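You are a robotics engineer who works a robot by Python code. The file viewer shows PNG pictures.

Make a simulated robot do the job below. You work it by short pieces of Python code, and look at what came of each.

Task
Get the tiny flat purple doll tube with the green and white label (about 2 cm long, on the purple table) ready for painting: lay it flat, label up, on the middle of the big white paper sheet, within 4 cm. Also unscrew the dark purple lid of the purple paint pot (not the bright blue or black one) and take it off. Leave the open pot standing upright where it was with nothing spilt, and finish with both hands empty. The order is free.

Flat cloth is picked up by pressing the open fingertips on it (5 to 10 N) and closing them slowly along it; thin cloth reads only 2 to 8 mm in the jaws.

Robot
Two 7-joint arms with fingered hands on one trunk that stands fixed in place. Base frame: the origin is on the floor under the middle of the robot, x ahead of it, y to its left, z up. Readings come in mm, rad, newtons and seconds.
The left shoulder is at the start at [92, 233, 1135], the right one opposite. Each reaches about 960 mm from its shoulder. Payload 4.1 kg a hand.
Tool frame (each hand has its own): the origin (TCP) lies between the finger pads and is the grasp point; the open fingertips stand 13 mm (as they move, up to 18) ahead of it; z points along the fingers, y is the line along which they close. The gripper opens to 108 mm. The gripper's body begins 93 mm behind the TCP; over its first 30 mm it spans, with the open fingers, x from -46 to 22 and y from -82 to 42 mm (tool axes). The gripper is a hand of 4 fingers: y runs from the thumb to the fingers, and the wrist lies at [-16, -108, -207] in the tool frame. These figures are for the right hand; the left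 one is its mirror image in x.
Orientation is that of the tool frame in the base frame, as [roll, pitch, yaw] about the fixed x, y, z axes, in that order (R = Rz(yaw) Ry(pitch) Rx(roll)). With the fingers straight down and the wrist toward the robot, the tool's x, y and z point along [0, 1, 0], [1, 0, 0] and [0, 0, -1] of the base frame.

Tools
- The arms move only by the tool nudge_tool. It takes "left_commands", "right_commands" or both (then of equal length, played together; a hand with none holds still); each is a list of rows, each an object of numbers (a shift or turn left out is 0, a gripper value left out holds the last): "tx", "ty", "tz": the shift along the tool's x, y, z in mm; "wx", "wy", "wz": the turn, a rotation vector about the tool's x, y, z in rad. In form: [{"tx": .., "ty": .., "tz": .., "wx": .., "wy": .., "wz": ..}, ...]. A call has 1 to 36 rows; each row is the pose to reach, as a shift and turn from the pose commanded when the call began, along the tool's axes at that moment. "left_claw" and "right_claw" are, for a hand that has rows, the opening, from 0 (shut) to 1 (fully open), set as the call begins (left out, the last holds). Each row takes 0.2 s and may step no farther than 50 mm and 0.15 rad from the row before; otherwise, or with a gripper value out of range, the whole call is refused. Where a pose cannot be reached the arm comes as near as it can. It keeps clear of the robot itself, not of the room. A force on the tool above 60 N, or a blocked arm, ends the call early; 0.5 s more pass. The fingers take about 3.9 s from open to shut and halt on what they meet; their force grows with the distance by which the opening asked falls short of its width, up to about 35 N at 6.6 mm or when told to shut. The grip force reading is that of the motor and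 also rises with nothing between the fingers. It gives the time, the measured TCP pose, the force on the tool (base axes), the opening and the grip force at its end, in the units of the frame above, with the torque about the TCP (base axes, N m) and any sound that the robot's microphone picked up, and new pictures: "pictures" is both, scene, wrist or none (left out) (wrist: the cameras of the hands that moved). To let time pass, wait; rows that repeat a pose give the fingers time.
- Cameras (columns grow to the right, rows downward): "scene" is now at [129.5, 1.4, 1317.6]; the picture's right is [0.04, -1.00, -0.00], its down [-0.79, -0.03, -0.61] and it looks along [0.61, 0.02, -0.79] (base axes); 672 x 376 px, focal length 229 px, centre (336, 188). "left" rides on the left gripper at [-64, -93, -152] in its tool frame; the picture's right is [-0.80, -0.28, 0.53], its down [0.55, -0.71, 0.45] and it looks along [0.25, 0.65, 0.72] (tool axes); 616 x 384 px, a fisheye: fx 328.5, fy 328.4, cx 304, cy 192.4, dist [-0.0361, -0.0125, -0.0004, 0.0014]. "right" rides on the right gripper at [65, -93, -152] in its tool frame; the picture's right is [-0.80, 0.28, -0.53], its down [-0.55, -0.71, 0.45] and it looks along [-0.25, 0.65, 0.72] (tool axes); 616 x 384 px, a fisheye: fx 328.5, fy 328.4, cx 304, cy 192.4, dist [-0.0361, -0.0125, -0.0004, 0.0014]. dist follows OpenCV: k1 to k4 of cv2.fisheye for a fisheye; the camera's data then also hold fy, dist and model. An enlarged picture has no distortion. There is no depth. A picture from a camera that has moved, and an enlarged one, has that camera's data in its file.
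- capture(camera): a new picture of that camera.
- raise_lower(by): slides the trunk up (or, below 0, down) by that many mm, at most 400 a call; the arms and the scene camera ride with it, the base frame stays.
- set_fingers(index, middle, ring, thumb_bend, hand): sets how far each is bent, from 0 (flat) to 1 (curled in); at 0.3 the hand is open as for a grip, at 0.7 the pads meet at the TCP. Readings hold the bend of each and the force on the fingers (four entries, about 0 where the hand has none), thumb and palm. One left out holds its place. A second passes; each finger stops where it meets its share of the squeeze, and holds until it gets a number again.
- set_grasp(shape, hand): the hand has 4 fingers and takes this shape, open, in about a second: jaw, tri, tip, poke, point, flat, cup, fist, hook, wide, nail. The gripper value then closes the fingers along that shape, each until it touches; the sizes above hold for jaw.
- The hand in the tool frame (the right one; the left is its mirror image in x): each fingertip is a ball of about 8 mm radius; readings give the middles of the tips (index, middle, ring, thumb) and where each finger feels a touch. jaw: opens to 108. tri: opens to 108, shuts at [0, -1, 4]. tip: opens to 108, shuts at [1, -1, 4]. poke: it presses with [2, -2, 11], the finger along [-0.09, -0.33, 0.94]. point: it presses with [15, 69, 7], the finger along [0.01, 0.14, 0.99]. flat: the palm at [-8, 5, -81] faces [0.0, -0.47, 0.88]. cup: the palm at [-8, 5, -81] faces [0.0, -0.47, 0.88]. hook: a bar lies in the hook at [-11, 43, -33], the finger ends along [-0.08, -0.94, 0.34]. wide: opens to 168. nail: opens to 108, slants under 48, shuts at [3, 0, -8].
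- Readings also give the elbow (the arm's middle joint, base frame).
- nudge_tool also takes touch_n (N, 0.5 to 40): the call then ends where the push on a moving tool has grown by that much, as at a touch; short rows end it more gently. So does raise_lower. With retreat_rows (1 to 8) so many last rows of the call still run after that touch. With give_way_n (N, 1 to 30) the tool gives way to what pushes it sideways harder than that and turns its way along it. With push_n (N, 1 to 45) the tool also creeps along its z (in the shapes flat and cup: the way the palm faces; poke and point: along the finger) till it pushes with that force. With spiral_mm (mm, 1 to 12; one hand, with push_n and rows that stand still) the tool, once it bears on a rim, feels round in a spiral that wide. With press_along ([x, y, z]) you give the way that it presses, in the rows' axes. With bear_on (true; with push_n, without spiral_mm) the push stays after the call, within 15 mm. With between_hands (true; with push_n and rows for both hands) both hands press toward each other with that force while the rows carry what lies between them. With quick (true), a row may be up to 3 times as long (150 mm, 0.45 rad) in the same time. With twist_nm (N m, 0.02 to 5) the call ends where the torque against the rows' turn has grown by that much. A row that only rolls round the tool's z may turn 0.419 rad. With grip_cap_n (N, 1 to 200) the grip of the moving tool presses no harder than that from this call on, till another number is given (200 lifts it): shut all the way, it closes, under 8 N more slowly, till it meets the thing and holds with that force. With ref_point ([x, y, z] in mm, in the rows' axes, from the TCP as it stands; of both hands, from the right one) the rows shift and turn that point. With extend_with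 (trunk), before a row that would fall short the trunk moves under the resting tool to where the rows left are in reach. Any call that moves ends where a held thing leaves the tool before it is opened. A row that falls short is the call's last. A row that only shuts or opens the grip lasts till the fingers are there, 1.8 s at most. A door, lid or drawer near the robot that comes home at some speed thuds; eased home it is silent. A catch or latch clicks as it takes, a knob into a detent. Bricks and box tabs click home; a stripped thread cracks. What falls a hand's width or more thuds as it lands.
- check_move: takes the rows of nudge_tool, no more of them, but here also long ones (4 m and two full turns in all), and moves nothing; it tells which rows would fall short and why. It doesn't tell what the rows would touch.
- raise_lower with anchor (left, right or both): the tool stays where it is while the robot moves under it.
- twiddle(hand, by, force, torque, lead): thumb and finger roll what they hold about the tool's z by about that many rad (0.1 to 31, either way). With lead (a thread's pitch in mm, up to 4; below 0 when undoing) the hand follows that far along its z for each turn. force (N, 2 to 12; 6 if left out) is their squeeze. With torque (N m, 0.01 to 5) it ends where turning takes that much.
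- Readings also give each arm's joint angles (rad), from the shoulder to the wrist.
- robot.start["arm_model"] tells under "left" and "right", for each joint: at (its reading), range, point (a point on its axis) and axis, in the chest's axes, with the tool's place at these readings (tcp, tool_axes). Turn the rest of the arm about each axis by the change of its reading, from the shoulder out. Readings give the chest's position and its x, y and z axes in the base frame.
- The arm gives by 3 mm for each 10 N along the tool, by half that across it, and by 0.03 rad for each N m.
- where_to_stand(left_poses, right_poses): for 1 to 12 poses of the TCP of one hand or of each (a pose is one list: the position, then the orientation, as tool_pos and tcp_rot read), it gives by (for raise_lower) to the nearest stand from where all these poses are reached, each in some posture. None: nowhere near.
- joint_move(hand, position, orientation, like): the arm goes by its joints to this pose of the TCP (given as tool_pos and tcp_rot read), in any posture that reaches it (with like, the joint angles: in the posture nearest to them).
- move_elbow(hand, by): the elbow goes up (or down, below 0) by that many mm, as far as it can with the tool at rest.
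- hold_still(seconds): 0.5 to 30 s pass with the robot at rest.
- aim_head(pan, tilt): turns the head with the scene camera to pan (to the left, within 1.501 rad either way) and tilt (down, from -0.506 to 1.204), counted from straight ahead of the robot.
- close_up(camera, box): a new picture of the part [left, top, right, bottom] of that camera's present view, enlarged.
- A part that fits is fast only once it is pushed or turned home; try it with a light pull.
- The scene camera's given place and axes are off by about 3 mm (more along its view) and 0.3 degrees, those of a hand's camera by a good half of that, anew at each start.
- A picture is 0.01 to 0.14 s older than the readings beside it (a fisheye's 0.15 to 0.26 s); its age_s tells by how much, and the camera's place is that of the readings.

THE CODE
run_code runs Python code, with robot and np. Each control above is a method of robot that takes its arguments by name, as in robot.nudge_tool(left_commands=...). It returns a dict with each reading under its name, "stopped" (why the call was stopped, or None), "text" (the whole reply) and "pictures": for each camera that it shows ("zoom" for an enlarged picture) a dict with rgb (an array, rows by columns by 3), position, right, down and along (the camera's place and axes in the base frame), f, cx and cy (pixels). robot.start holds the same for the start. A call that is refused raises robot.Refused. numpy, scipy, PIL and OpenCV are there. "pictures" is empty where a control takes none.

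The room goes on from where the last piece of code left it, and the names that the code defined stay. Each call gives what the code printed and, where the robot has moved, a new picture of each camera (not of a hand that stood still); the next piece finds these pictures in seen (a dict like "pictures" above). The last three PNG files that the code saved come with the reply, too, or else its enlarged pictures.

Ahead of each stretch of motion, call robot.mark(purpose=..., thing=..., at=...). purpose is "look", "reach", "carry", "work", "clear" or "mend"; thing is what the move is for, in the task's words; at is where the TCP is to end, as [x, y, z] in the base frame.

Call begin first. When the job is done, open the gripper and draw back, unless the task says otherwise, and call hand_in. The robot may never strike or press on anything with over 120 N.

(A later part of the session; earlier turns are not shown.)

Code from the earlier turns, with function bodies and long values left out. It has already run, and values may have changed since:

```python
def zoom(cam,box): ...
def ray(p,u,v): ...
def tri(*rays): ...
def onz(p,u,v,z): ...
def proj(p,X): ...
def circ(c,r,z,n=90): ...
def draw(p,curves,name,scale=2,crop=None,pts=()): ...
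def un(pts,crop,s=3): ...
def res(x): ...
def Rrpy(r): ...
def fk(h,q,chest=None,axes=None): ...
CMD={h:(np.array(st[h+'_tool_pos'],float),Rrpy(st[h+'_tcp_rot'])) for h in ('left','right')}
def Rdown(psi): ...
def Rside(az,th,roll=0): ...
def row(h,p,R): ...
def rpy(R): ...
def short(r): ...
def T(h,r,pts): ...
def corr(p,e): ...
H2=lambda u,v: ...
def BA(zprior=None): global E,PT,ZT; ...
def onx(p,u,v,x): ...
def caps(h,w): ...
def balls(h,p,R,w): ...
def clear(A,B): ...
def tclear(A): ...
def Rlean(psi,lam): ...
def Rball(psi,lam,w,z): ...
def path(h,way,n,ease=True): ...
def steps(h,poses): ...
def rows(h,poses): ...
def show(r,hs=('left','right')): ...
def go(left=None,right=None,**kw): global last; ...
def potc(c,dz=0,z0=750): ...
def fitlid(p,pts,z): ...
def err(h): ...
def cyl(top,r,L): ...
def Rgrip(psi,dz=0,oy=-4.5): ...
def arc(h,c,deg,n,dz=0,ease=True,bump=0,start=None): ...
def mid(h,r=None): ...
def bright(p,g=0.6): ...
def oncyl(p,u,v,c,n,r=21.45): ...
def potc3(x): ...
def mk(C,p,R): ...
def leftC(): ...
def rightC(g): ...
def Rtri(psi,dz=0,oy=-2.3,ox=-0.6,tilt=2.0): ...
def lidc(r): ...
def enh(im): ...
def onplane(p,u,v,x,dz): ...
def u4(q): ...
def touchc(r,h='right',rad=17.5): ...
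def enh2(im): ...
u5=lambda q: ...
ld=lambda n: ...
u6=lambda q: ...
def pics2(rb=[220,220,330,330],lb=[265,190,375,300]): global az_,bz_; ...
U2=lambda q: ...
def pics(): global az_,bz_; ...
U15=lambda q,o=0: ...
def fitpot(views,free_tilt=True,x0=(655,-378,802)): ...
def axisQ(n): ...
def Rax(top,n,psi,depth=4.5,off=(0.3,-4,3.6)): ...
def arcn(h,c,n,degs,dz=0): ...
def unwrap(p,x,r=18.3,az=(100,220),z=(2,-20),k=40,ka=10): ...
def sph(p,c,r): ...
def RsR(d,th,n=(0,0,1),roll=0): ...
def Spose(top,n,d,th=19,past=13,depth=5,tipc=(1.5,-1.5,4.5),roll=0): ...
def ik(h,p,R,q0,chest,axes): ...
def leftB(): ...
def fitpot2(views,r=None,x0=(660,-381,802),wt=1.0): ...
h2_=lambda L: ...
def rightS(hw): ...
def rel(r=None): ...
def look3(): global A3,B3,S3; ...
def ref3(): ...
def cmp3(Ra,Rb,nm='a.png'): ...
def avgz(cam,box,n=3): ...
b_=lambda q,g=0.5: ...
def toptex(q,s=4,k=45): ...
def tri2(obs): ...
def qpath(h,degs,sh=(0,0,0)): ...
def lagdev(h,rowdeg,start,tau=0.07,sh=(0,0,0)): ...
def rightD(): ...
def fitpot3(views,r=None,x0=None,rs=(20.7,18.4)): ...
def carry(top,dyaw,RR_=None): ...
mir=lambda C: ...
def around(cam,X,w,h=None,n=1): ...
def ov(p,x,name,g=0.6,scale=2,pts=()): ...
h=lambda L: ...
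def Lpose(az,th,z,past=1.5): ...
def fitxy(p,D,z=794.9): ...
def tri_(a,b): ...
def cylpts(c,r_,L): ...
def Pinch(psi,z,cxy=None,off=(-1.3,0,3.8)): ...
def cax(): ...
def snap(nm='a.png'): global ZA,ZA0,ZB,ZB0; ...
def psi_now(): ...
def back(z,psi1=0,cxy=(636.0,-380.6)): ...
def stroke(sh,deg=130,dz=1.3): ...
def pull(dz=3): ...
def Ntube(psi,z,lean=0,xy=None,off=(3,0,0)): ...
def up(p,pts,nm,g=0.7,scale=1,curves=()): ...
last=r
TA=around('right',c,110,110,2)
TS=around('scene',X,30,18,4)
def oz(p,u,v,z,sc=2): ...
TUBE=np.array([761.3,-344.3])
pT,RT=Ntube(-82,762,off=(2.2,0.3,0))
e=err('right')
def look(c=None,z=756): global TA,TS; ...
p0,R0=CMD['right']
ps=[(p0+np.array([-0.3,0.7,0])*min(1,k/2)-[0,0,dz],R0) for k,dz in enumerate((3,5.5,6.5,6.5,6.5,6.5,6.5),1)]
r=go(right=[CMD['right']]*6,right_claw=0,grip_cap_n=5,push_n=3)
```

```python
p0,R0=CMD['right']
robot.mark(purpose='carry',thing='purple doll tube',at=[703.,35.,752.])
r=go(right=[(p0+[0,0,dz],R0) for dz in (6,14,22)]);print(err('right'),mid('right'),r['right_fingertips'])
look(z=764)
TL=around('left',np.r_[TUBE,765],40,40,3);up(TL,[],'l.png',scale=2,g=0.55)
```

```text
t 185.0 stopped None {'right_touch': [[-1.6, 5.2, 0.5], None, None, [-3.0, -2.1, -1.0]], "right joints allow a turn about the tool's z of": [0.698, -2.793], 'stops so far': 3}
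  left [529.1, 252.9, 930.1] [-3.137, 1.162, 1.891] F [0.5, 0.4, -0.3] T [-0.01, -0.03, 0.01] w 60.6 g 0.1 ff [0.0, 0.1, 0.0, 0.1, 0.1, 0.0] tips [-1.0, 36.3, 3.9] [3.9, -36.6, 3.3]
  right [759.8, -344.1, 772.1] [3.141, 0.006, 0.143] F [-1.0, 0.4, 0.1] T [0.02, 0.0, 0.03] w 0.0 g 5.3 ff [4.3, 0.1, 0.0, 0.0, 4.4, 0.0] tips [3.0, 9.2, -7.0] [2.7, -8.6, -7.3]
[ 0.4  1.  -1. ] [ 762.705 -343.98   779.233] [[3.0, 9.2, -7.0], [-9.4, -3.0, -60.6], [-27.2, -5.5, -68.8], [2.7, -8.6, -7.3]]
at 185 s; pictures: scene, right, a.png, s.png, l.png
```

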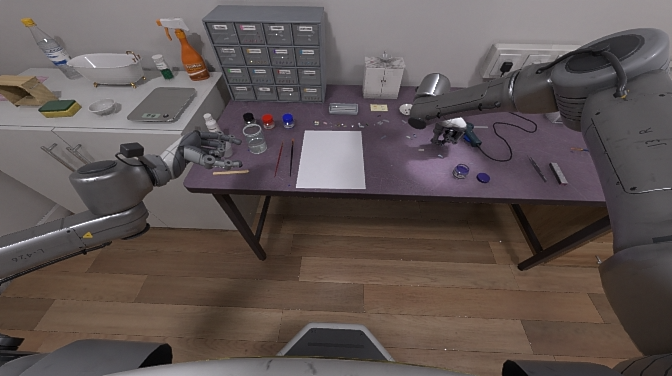

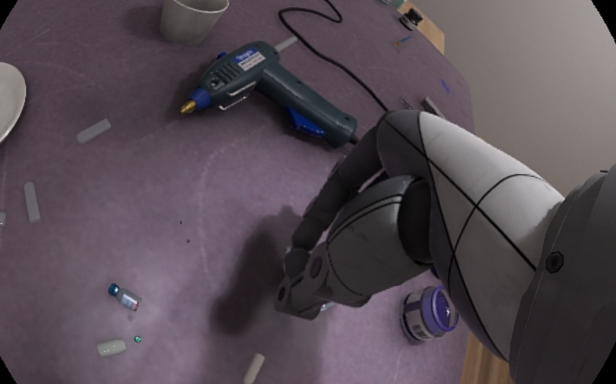

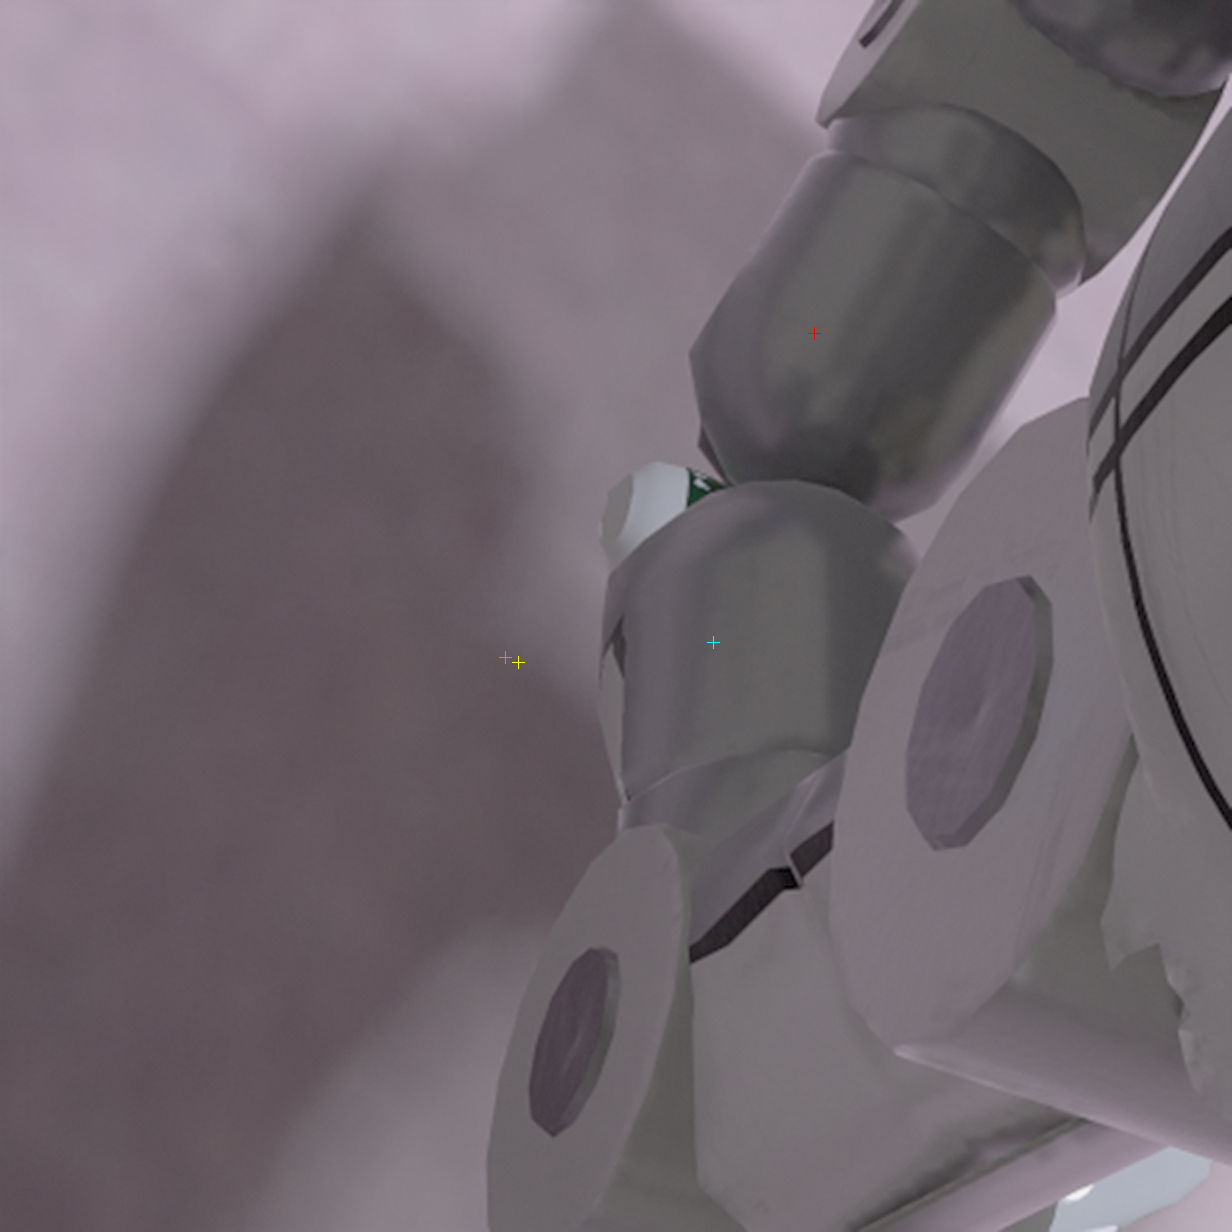

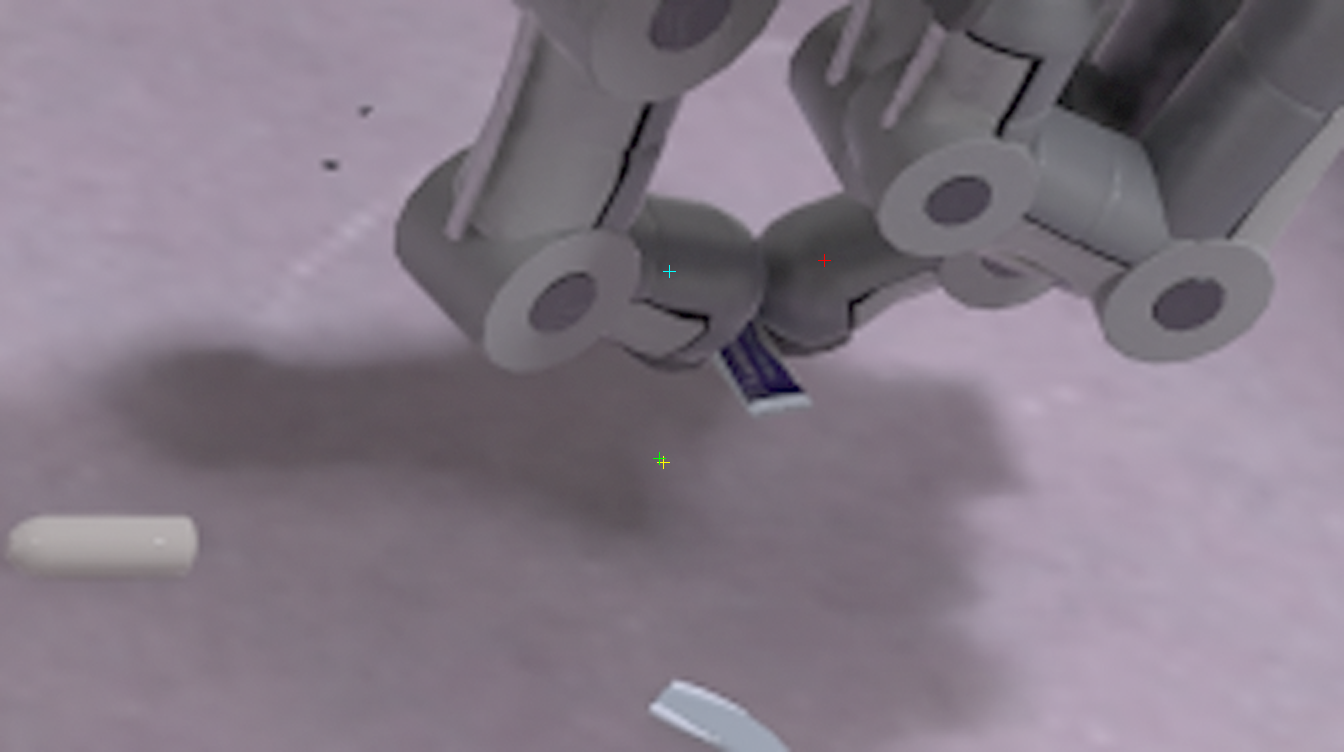

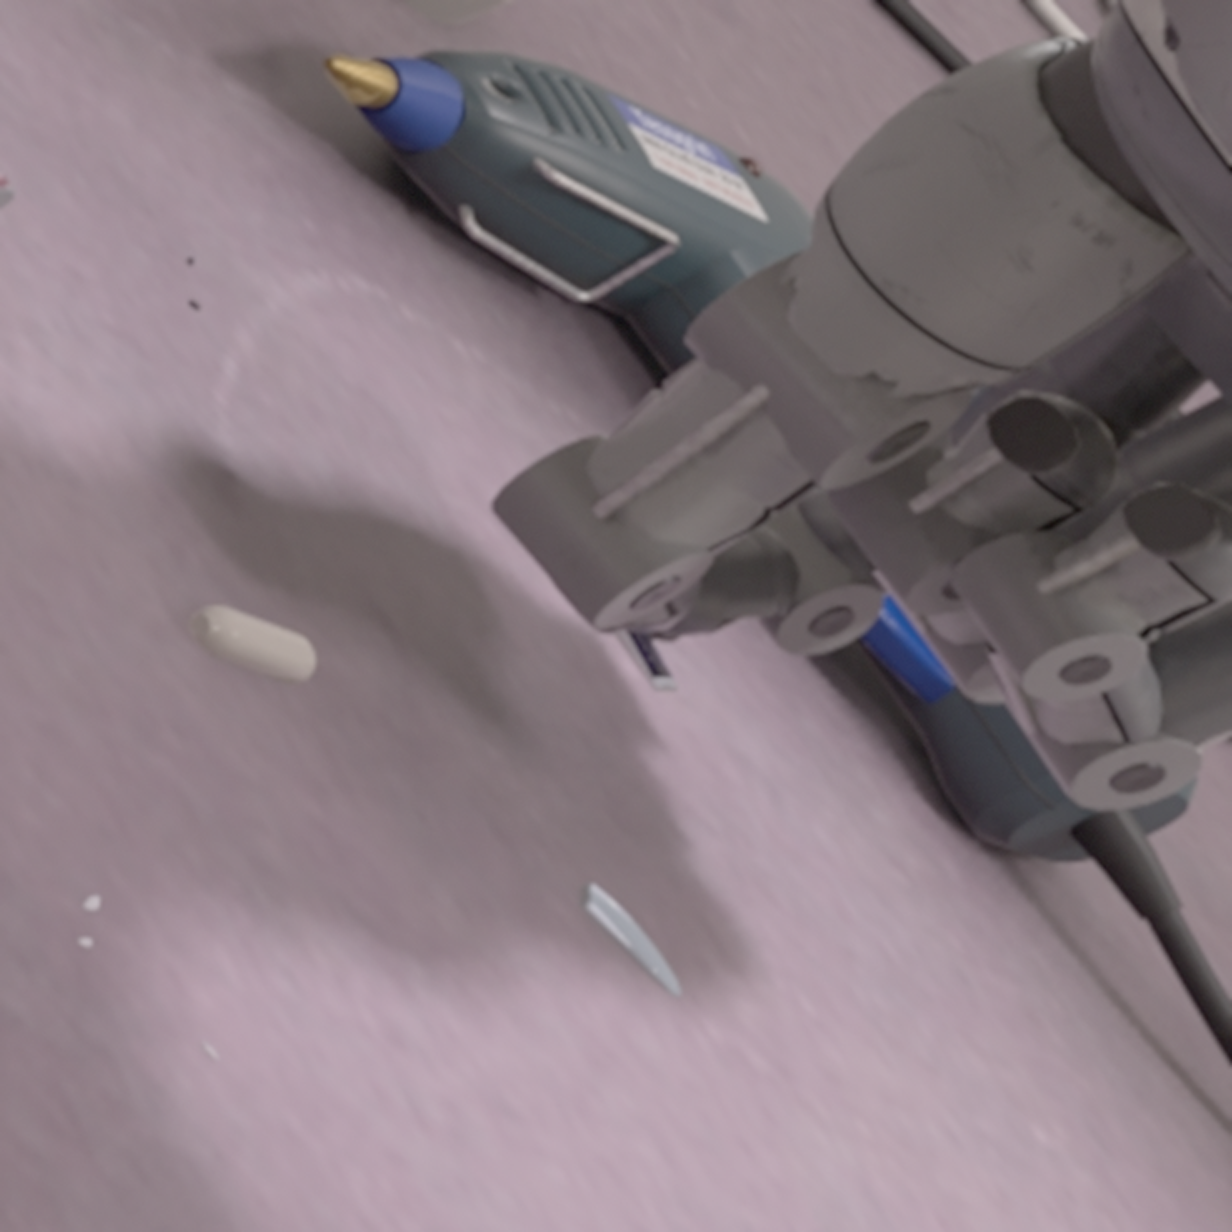

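```python
PZ=around('scene',np.array([703,35,750.]),130,76,2)
cs=[np.array([x_,y_,750.2]) for x_,y_ in ((840,146),(844,-70),(566,-76),(560,141))];PM=np.mean(cs,0);print(PM)
up(PZ,cs+[PM],'s.png',scale=2,g=1)
ch=last['chest position'];ax=last['chest axes']
for psi in (-45,-25,-10):
    pT,RT=Ntube(psi,761,xy=PM[:2],off=(1.5,0.5,0));p0,R0=CMD['right']
    ps=path('right',[(p0*0.88+pT*0.12+[0,0,12],Rdown(-82+(psi+82)*0.12)),(p0*0.15+pT*0.85+[0,0,16],Rdown(-82+(psi+82)*0.85)),(pT,RT)],17)
    q=np.array(last['right_joint angles'])
    for p,R in ps:q,e=ik('right',p,R,q,ch,ax)
    print(psi,steps('right',ps),q.round(2),short(robot.check_move(right_commands=rows('right',ps+[(pT-[0,0,11],RT)]))),clear(mk(rightS(20),pT,RT),mk(mir(rightS(37)),np.array(last['left_tool_pos']),Rrpy(last['left_tcp_rot']))))
```

```text
[702.5   35.25 750.2 ]
-45 (np.float64(28.805455827716152), np.float64(0.04792809399619755)) [ 1.66  0.21 -1.95  1.37  1.27 -1.35  2.4 ] {} (120.7, 'base', 'itip')
-25 (np.float64(28.770475930564256), np.float64(0.07383699938301583)) [ 1.66  0.31 -1.99  1.51  1.07 -1.17  2.24] {} (112.6, 'cam', 'itip')
-10 (np.float64(27.99542257055), np.float64(0.09209801714520302)) [ 1.66  0.38 -2.02  1.58  0.93 -1.02  2.1 ] {} (120.1, 'cam', 'itip')
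at 185 s; pictures: scene, s.png
```

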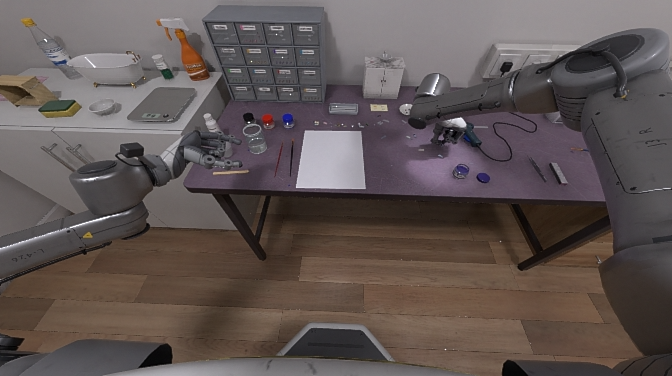

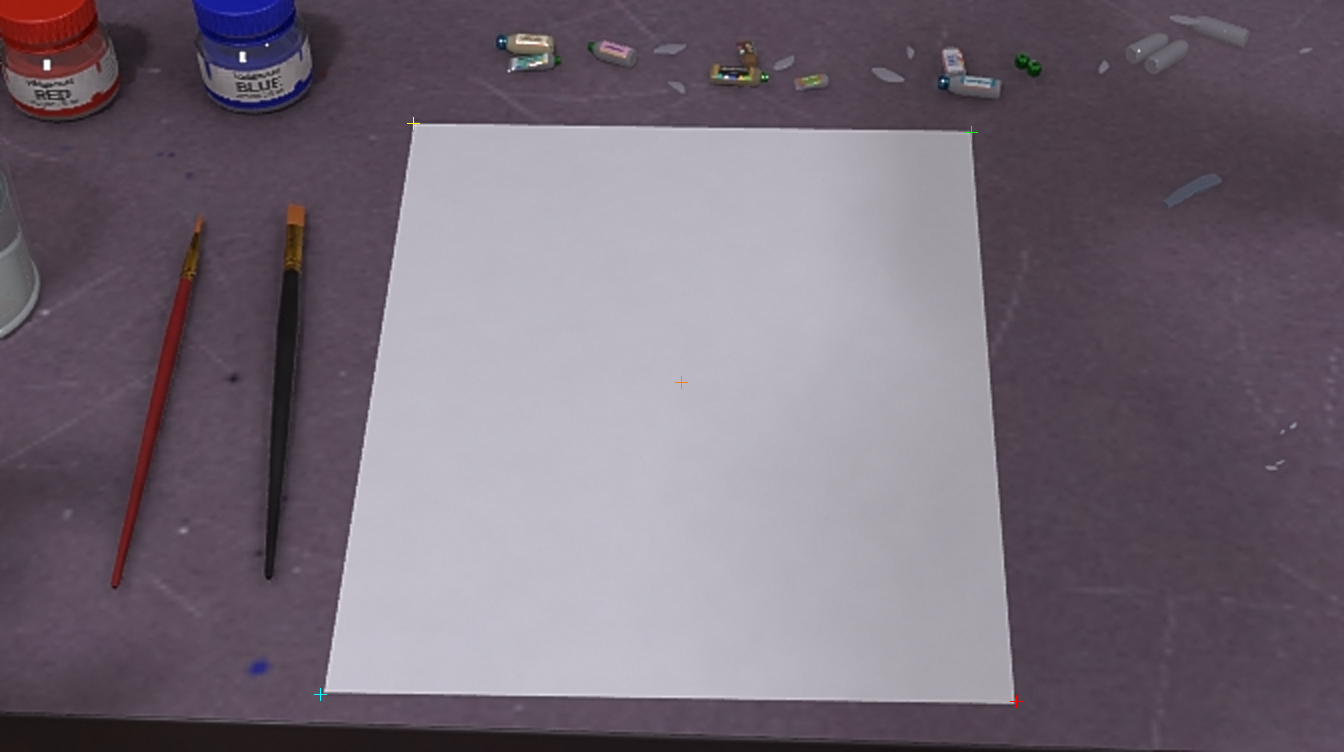

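```python
psi=-48
pT,RT=Ntube(psi,761,xy=PM[:2],off=(1.5,0.5,0));p0,R0=CMD['right']
ps=path('right',[(p0*0.88+pT*0.12+[0,0,12],Rdown(-82+(psi+82)*0.12)),(p0*0.15+pT*0.85+[0,0,16],Rdown(-82+(psi+82)*0.85)),(pT,RT)],17)
robot.mark(purpose='carry',thing='purple doll tube',at=[float(pT[0]),float(pT[1]),752.])
r=go(right=ps);print(err('right'),mid('right'),r['right_fingertips'])
TUBE=PM[:2].copy()
look(z=756)
TL=around('left',np.r_[TUBE,758],70,70,2);up(TL,[PM],'l.png',scale=2,g=0.7)
```

```text
t 188.9 stopped None {'right_touch': [[-1.7, 5.1, 0.5], None, None, [-1.5, -1.9, -1.3]], "right joints allow a turn about the tool's z of": [0.698, -2.793], 'stops so far': 3}
  left [529.5, 254.4, 928.7] [-3.137, 1.162, 1.891] F [0.2, 0.1, 0.3] T [-0.03, 0.02, 0.04] w 60.6 g 0.1 ff [0.1, 0.1, 0.1, 0.0, 0.1, 0.0] tips [-1.0, 36.3, 3.9] [3.9, -36.6, 3.3]
  right [703.2, 36.1, 758.2] [3.14, 0.001, 0.733] F [0.1, 0.0, 0.6] T [-0.04, -0.01, 0.01] w 0.0 g 5.2 ff [4.5, 0.0, 0.1, 0.1, 4.7, 0.0] tips [3.0, 9.2, -7.0] [2.7, -8.6, -7.3]
[ 2.149  1.482 -2.8  ] [705.516  37.797 765.348] [[3.0, 9.2, -7.0], [-9.4, -3.0, -60.6], [-27.5, -4.4, -69.9], [2.7, -8.6, -7.3]]
at 189 s; pictures: scene, right, a.png, s.png, l.png
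```

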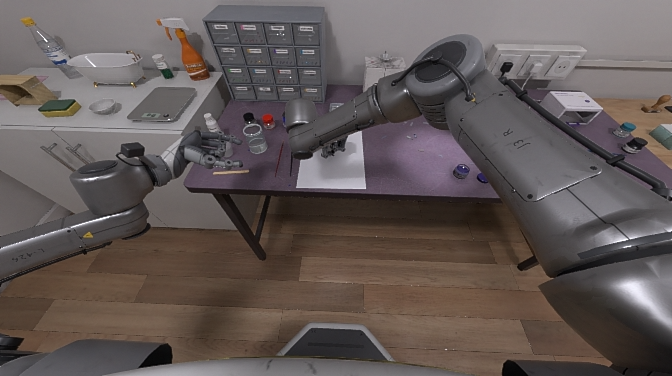

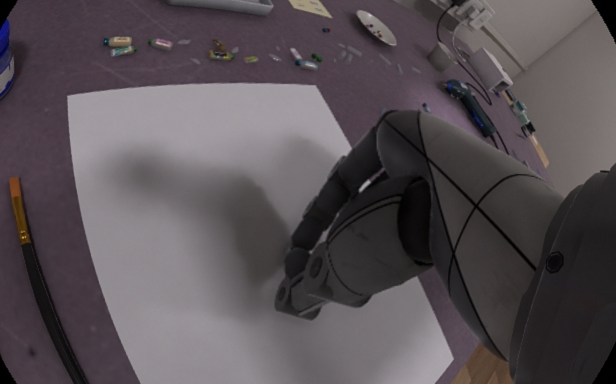

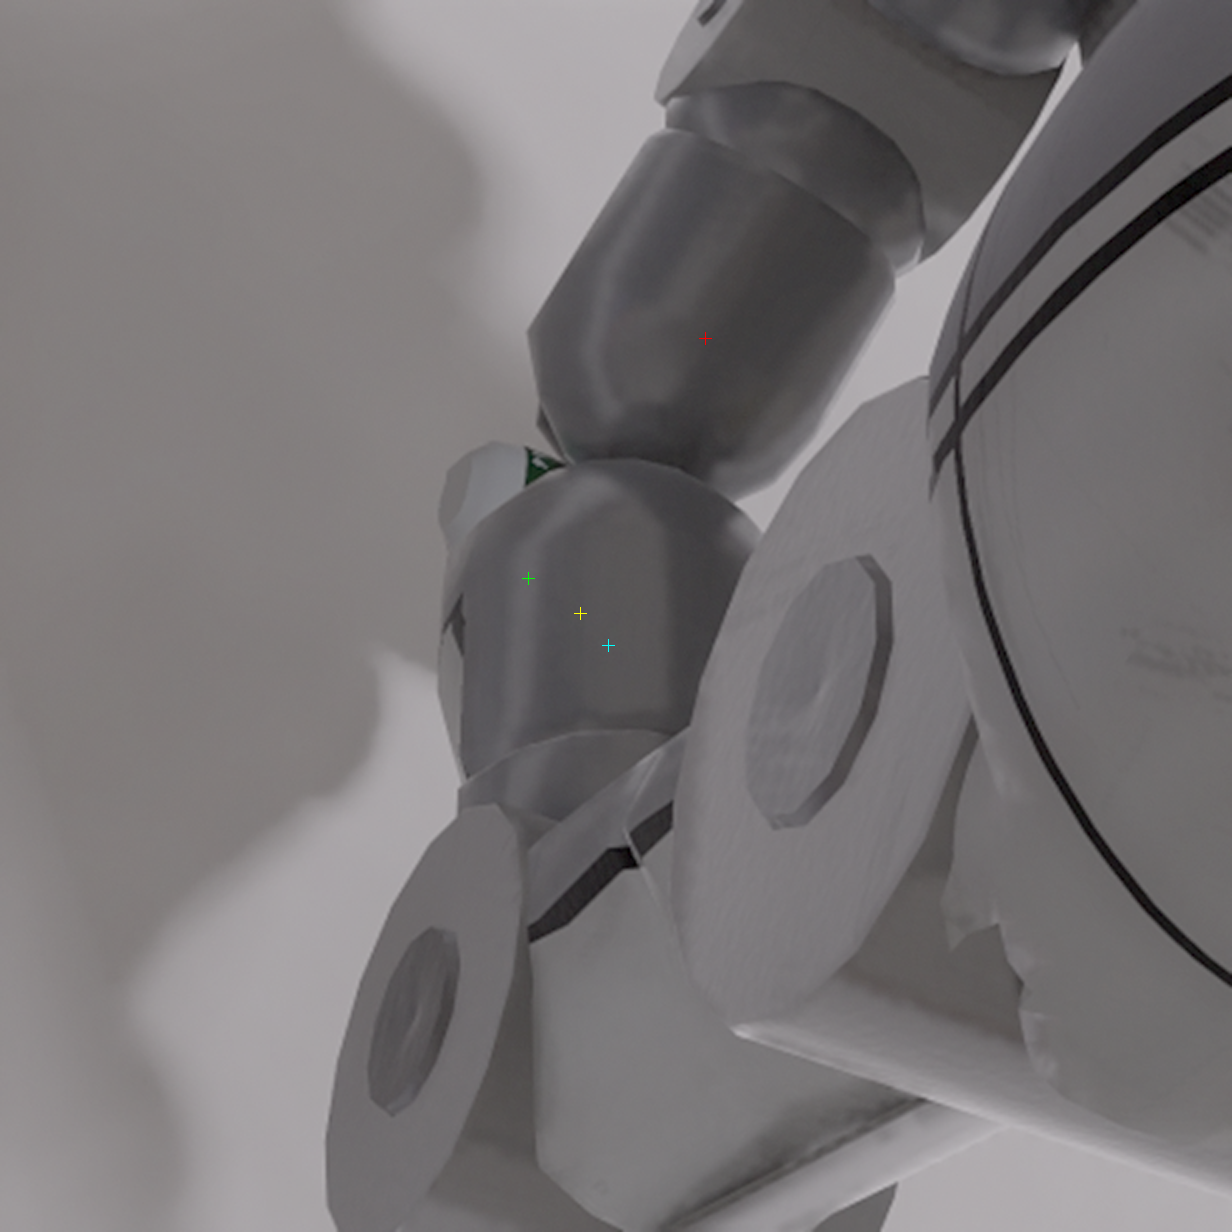

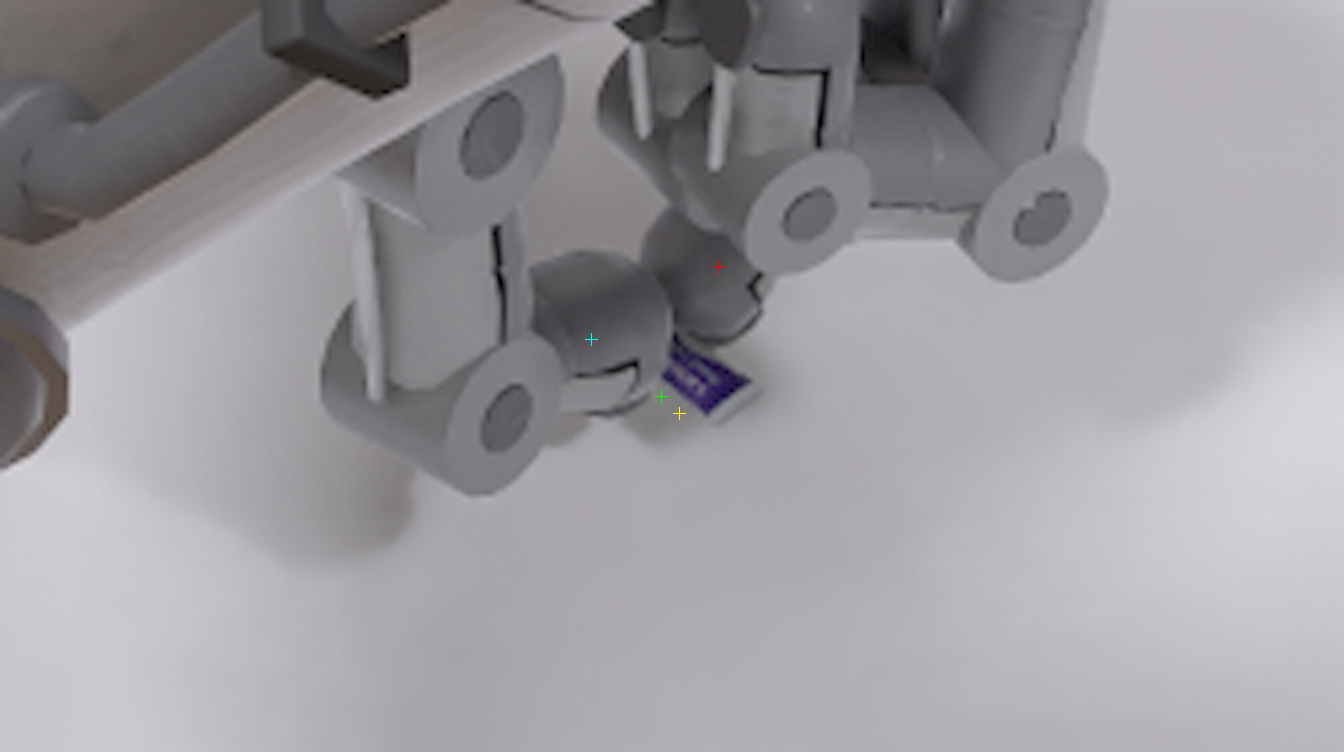

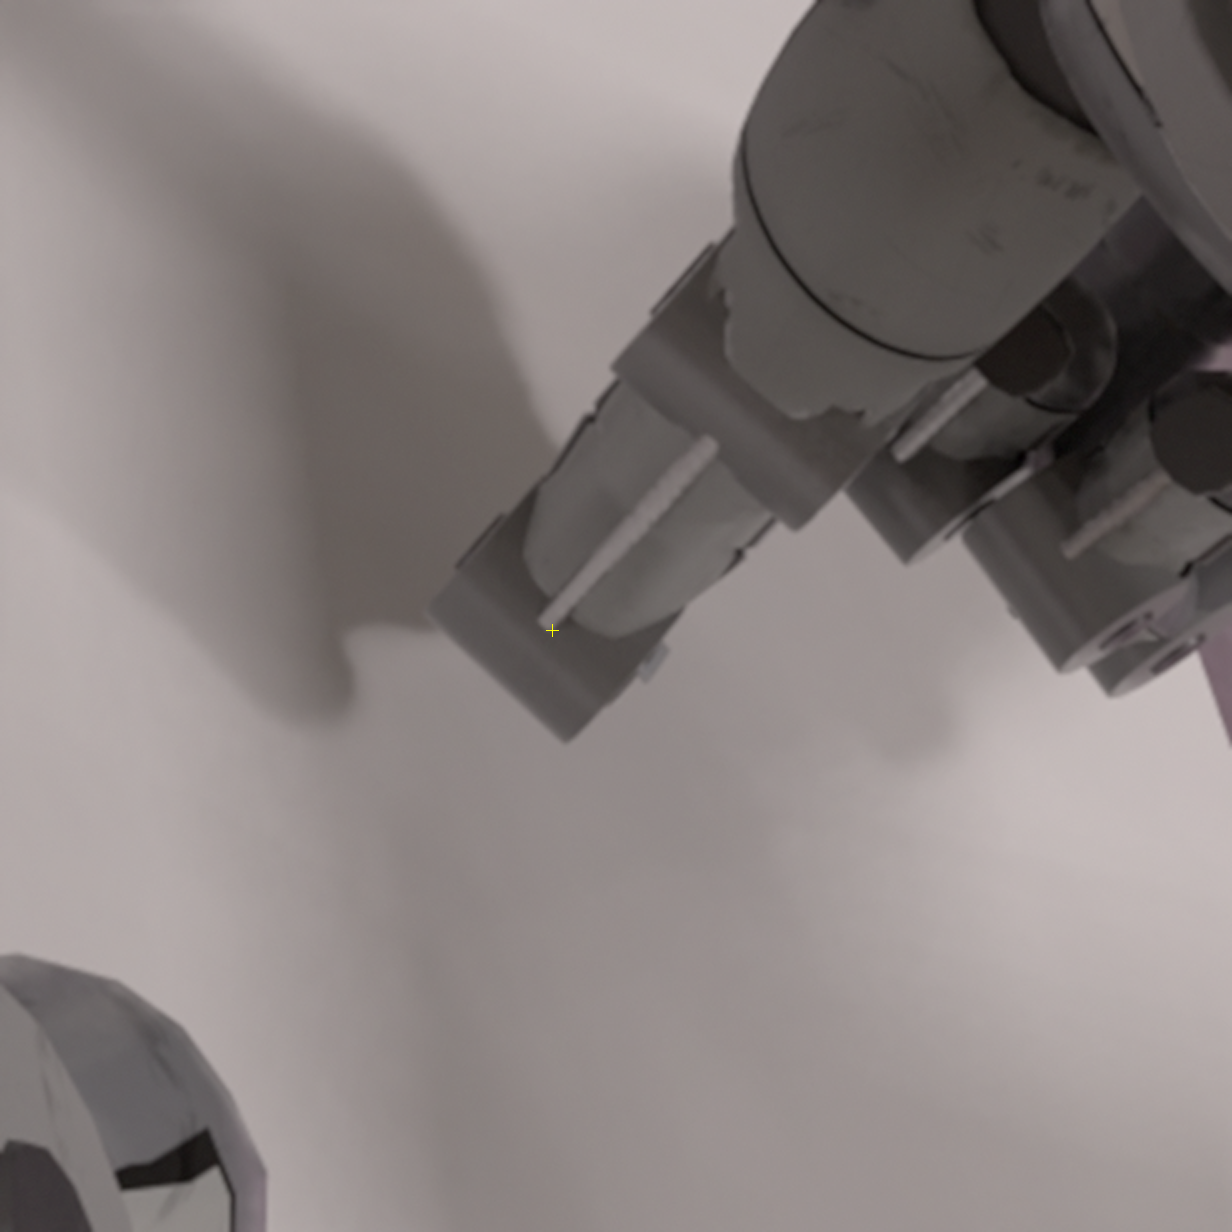

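```python
p0,R0=CMD['right']
r=go(right=[(p0+np.array([-1,-0.7,0])*min(1,k/2)-[0,0,dz],R0) for k,dz in enumerate((2.5,4.5,5.7,6.6,7.4,8.1,8.8),1)],touch_n=2);print(err('right'),mid('right'))
look(z=756)
```

```text
t 191.2 stopped stopped in row 7 (right hand): the force on the tool changed by as much as was asked; the commanded pose now lies on the row's line, as far along as the tool got {'right_touch': [[-0.5, 5.0, 0.2], None, None, [-2.8, -1.8, -0.7]], "right joints allow a turn about the tool's z of": [0.698, -2.793], 'stops so far': 3, 'stopped in row 7 (right hand)': "the force on the tool changed by as much as was asked; the commanded pose now lies on the row's line, as far along as the tool got"}
  left [529.4, 254.0, 928.9] [-3.141, 1.162, 1.887] F [0.6, -0.6, 0.3] T [0.01, 0.03, 0.01] w 60.6 g 0.0 ff [0.1, 0.0, 0.0, 0.0, 0.0, 0.0] tips [-1.0, 36.3, 3.9] [3.9, -36.6, 3.3]
  right [701.3, 35.6, 751.6] [3.14, -0.001, 0.733] F [-0.4, 0.0, 0.2] T [0.01, 0.01, 0.03] w 0.0 g 5.1 ff [5.5, 0.0, 0.0, 0.0, 5.1, 0.1] tips [3.0, 9.2, -7.0] [2.7, -8.6, -7.3]
[0. 0. 0.] [703.606  37.288 758.753]
at 191 s; pictures: scene, right, a.png, s.png
```

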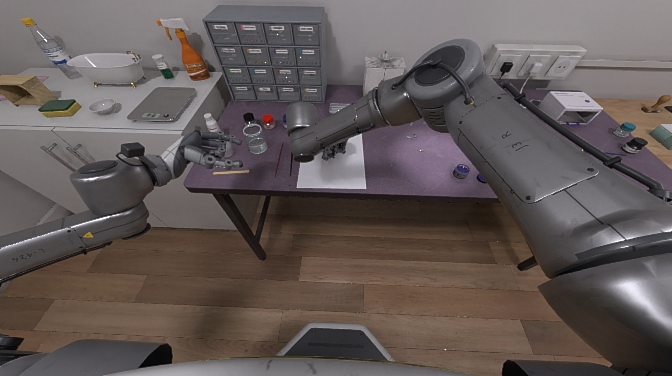

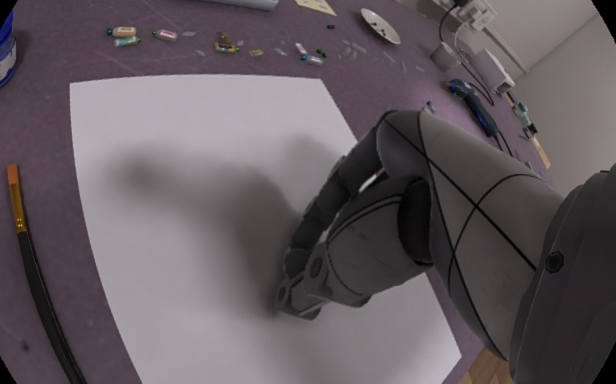

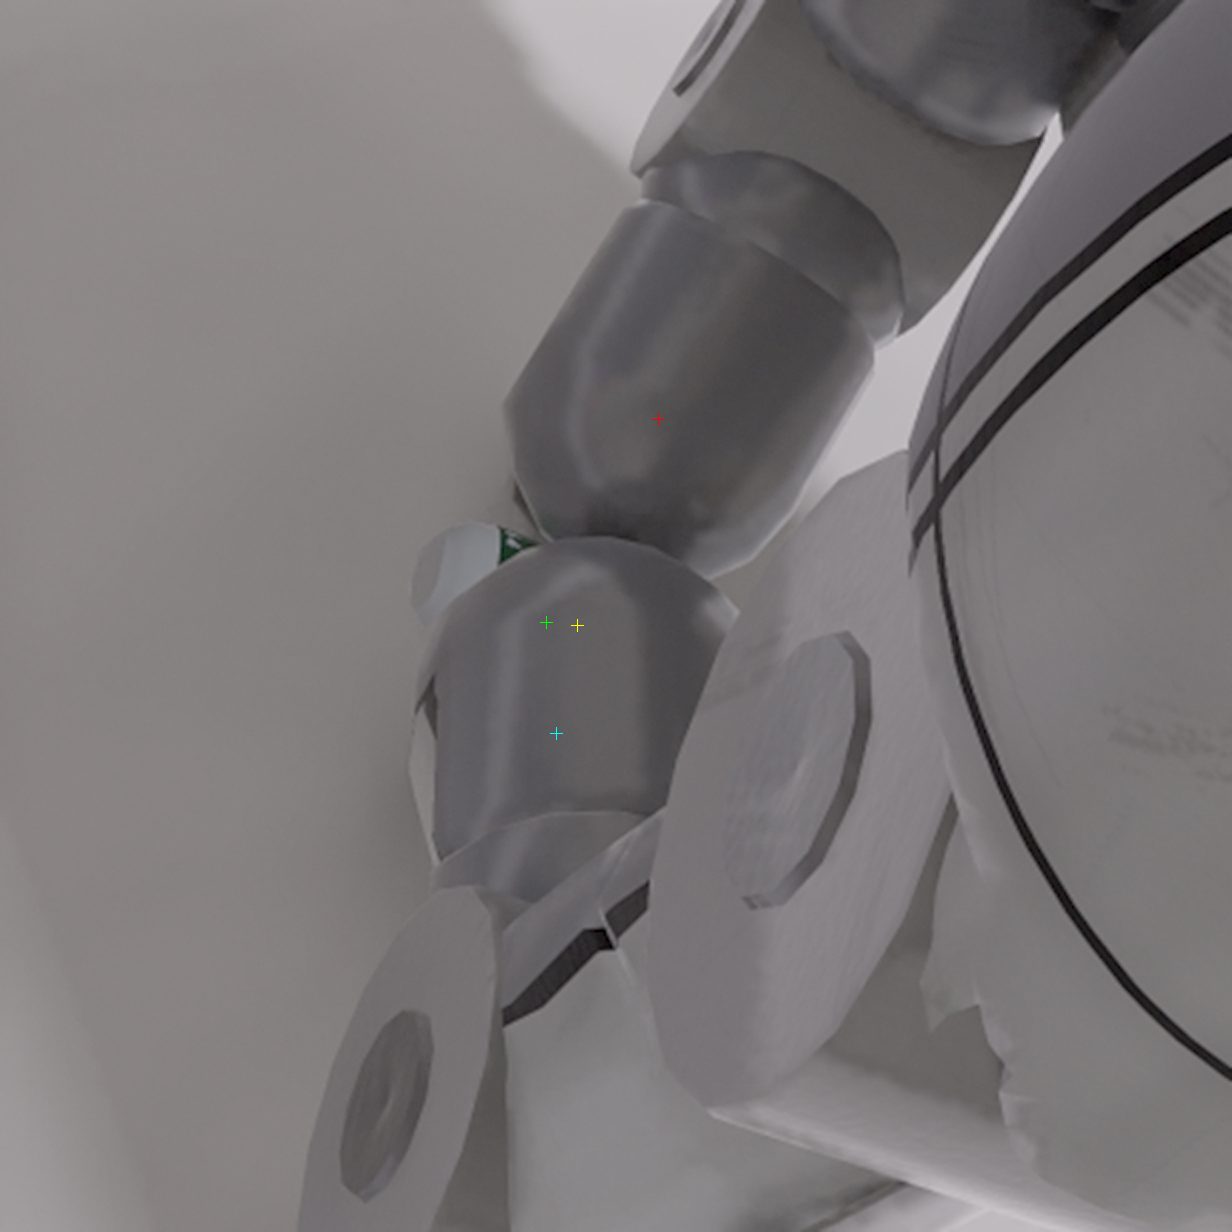

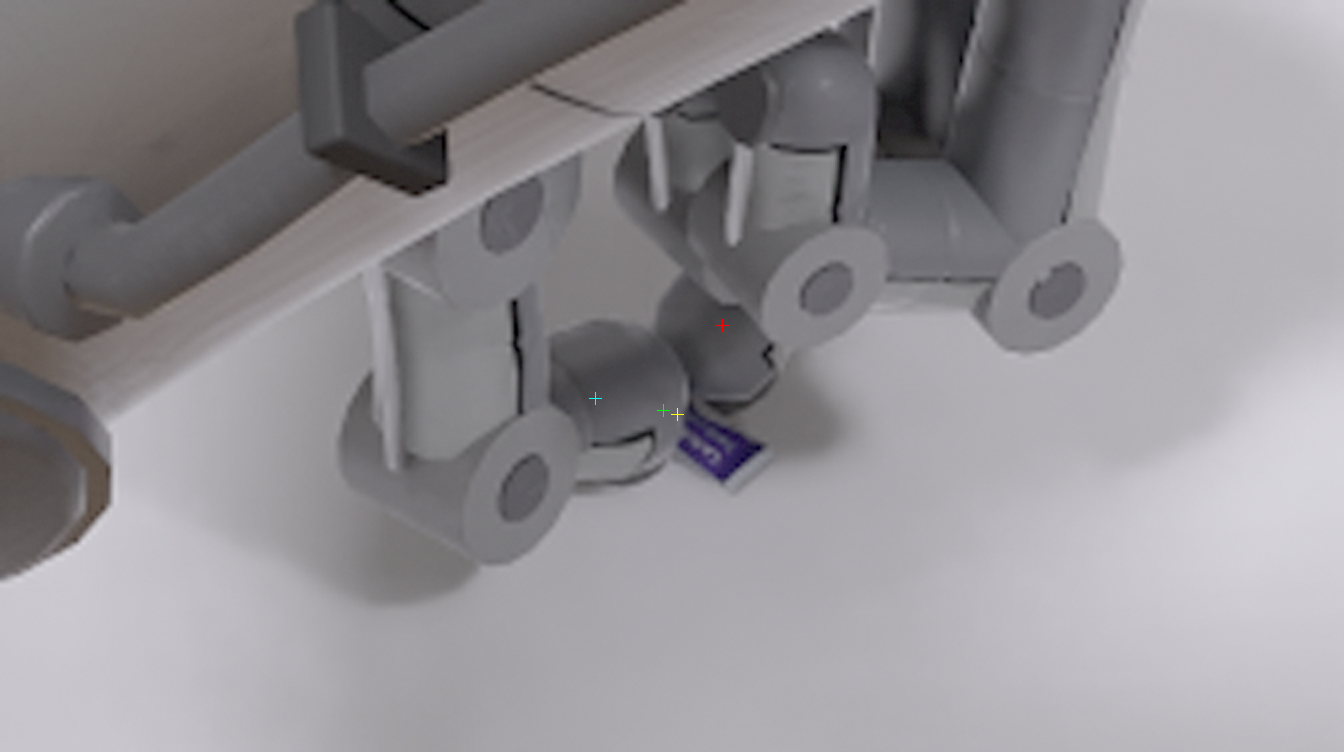

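```python
p0,R0=CMD['right']
pE=np.array([610.,-130.,915.])
robot.mark(purpose='clear',thing='purple doll tube',at=[float(v) for v in pE])
r=go(right=[(p0+[0,0,dz],R0) for dz in (0.3,0.7,1.1,1.5,2.0,6,14,24)],right_claw=0.22)
look(z=756)
```

```text
t 193.9 stopped None {"right joints allow a turn about the tool's z of": [0.698, -2.967], 'stops so far': 3}
  left [529.4, 254.0, 928.8] [-3.137, 1.162, 1.891] F [0.7, 0.1, 0.0] T [0.02, 0.0, -0.02] w 60.6 g 0.1 ff [0.0, 0.0, 0.0, 0.0, 0.1, 0.0] tips [-1.0, 36.3, 3.9] [3.9, -36.6, 3.3]
  right [702.6, 35.3, 775.5] [3.14, -0.001, 0.733] F [0.6, -0.5, -0.2] T [0.02, -0.01, 0.02] w 23.6 g 0.1 ff [0.1, 0.0, 0.1, 0.1, 0.1, 0.0] tips [1.1, 19.7, -8.1] [-0.2, -19.8, -8.7]
at 194 s; pictures: scene, right, a.png, s.png
```

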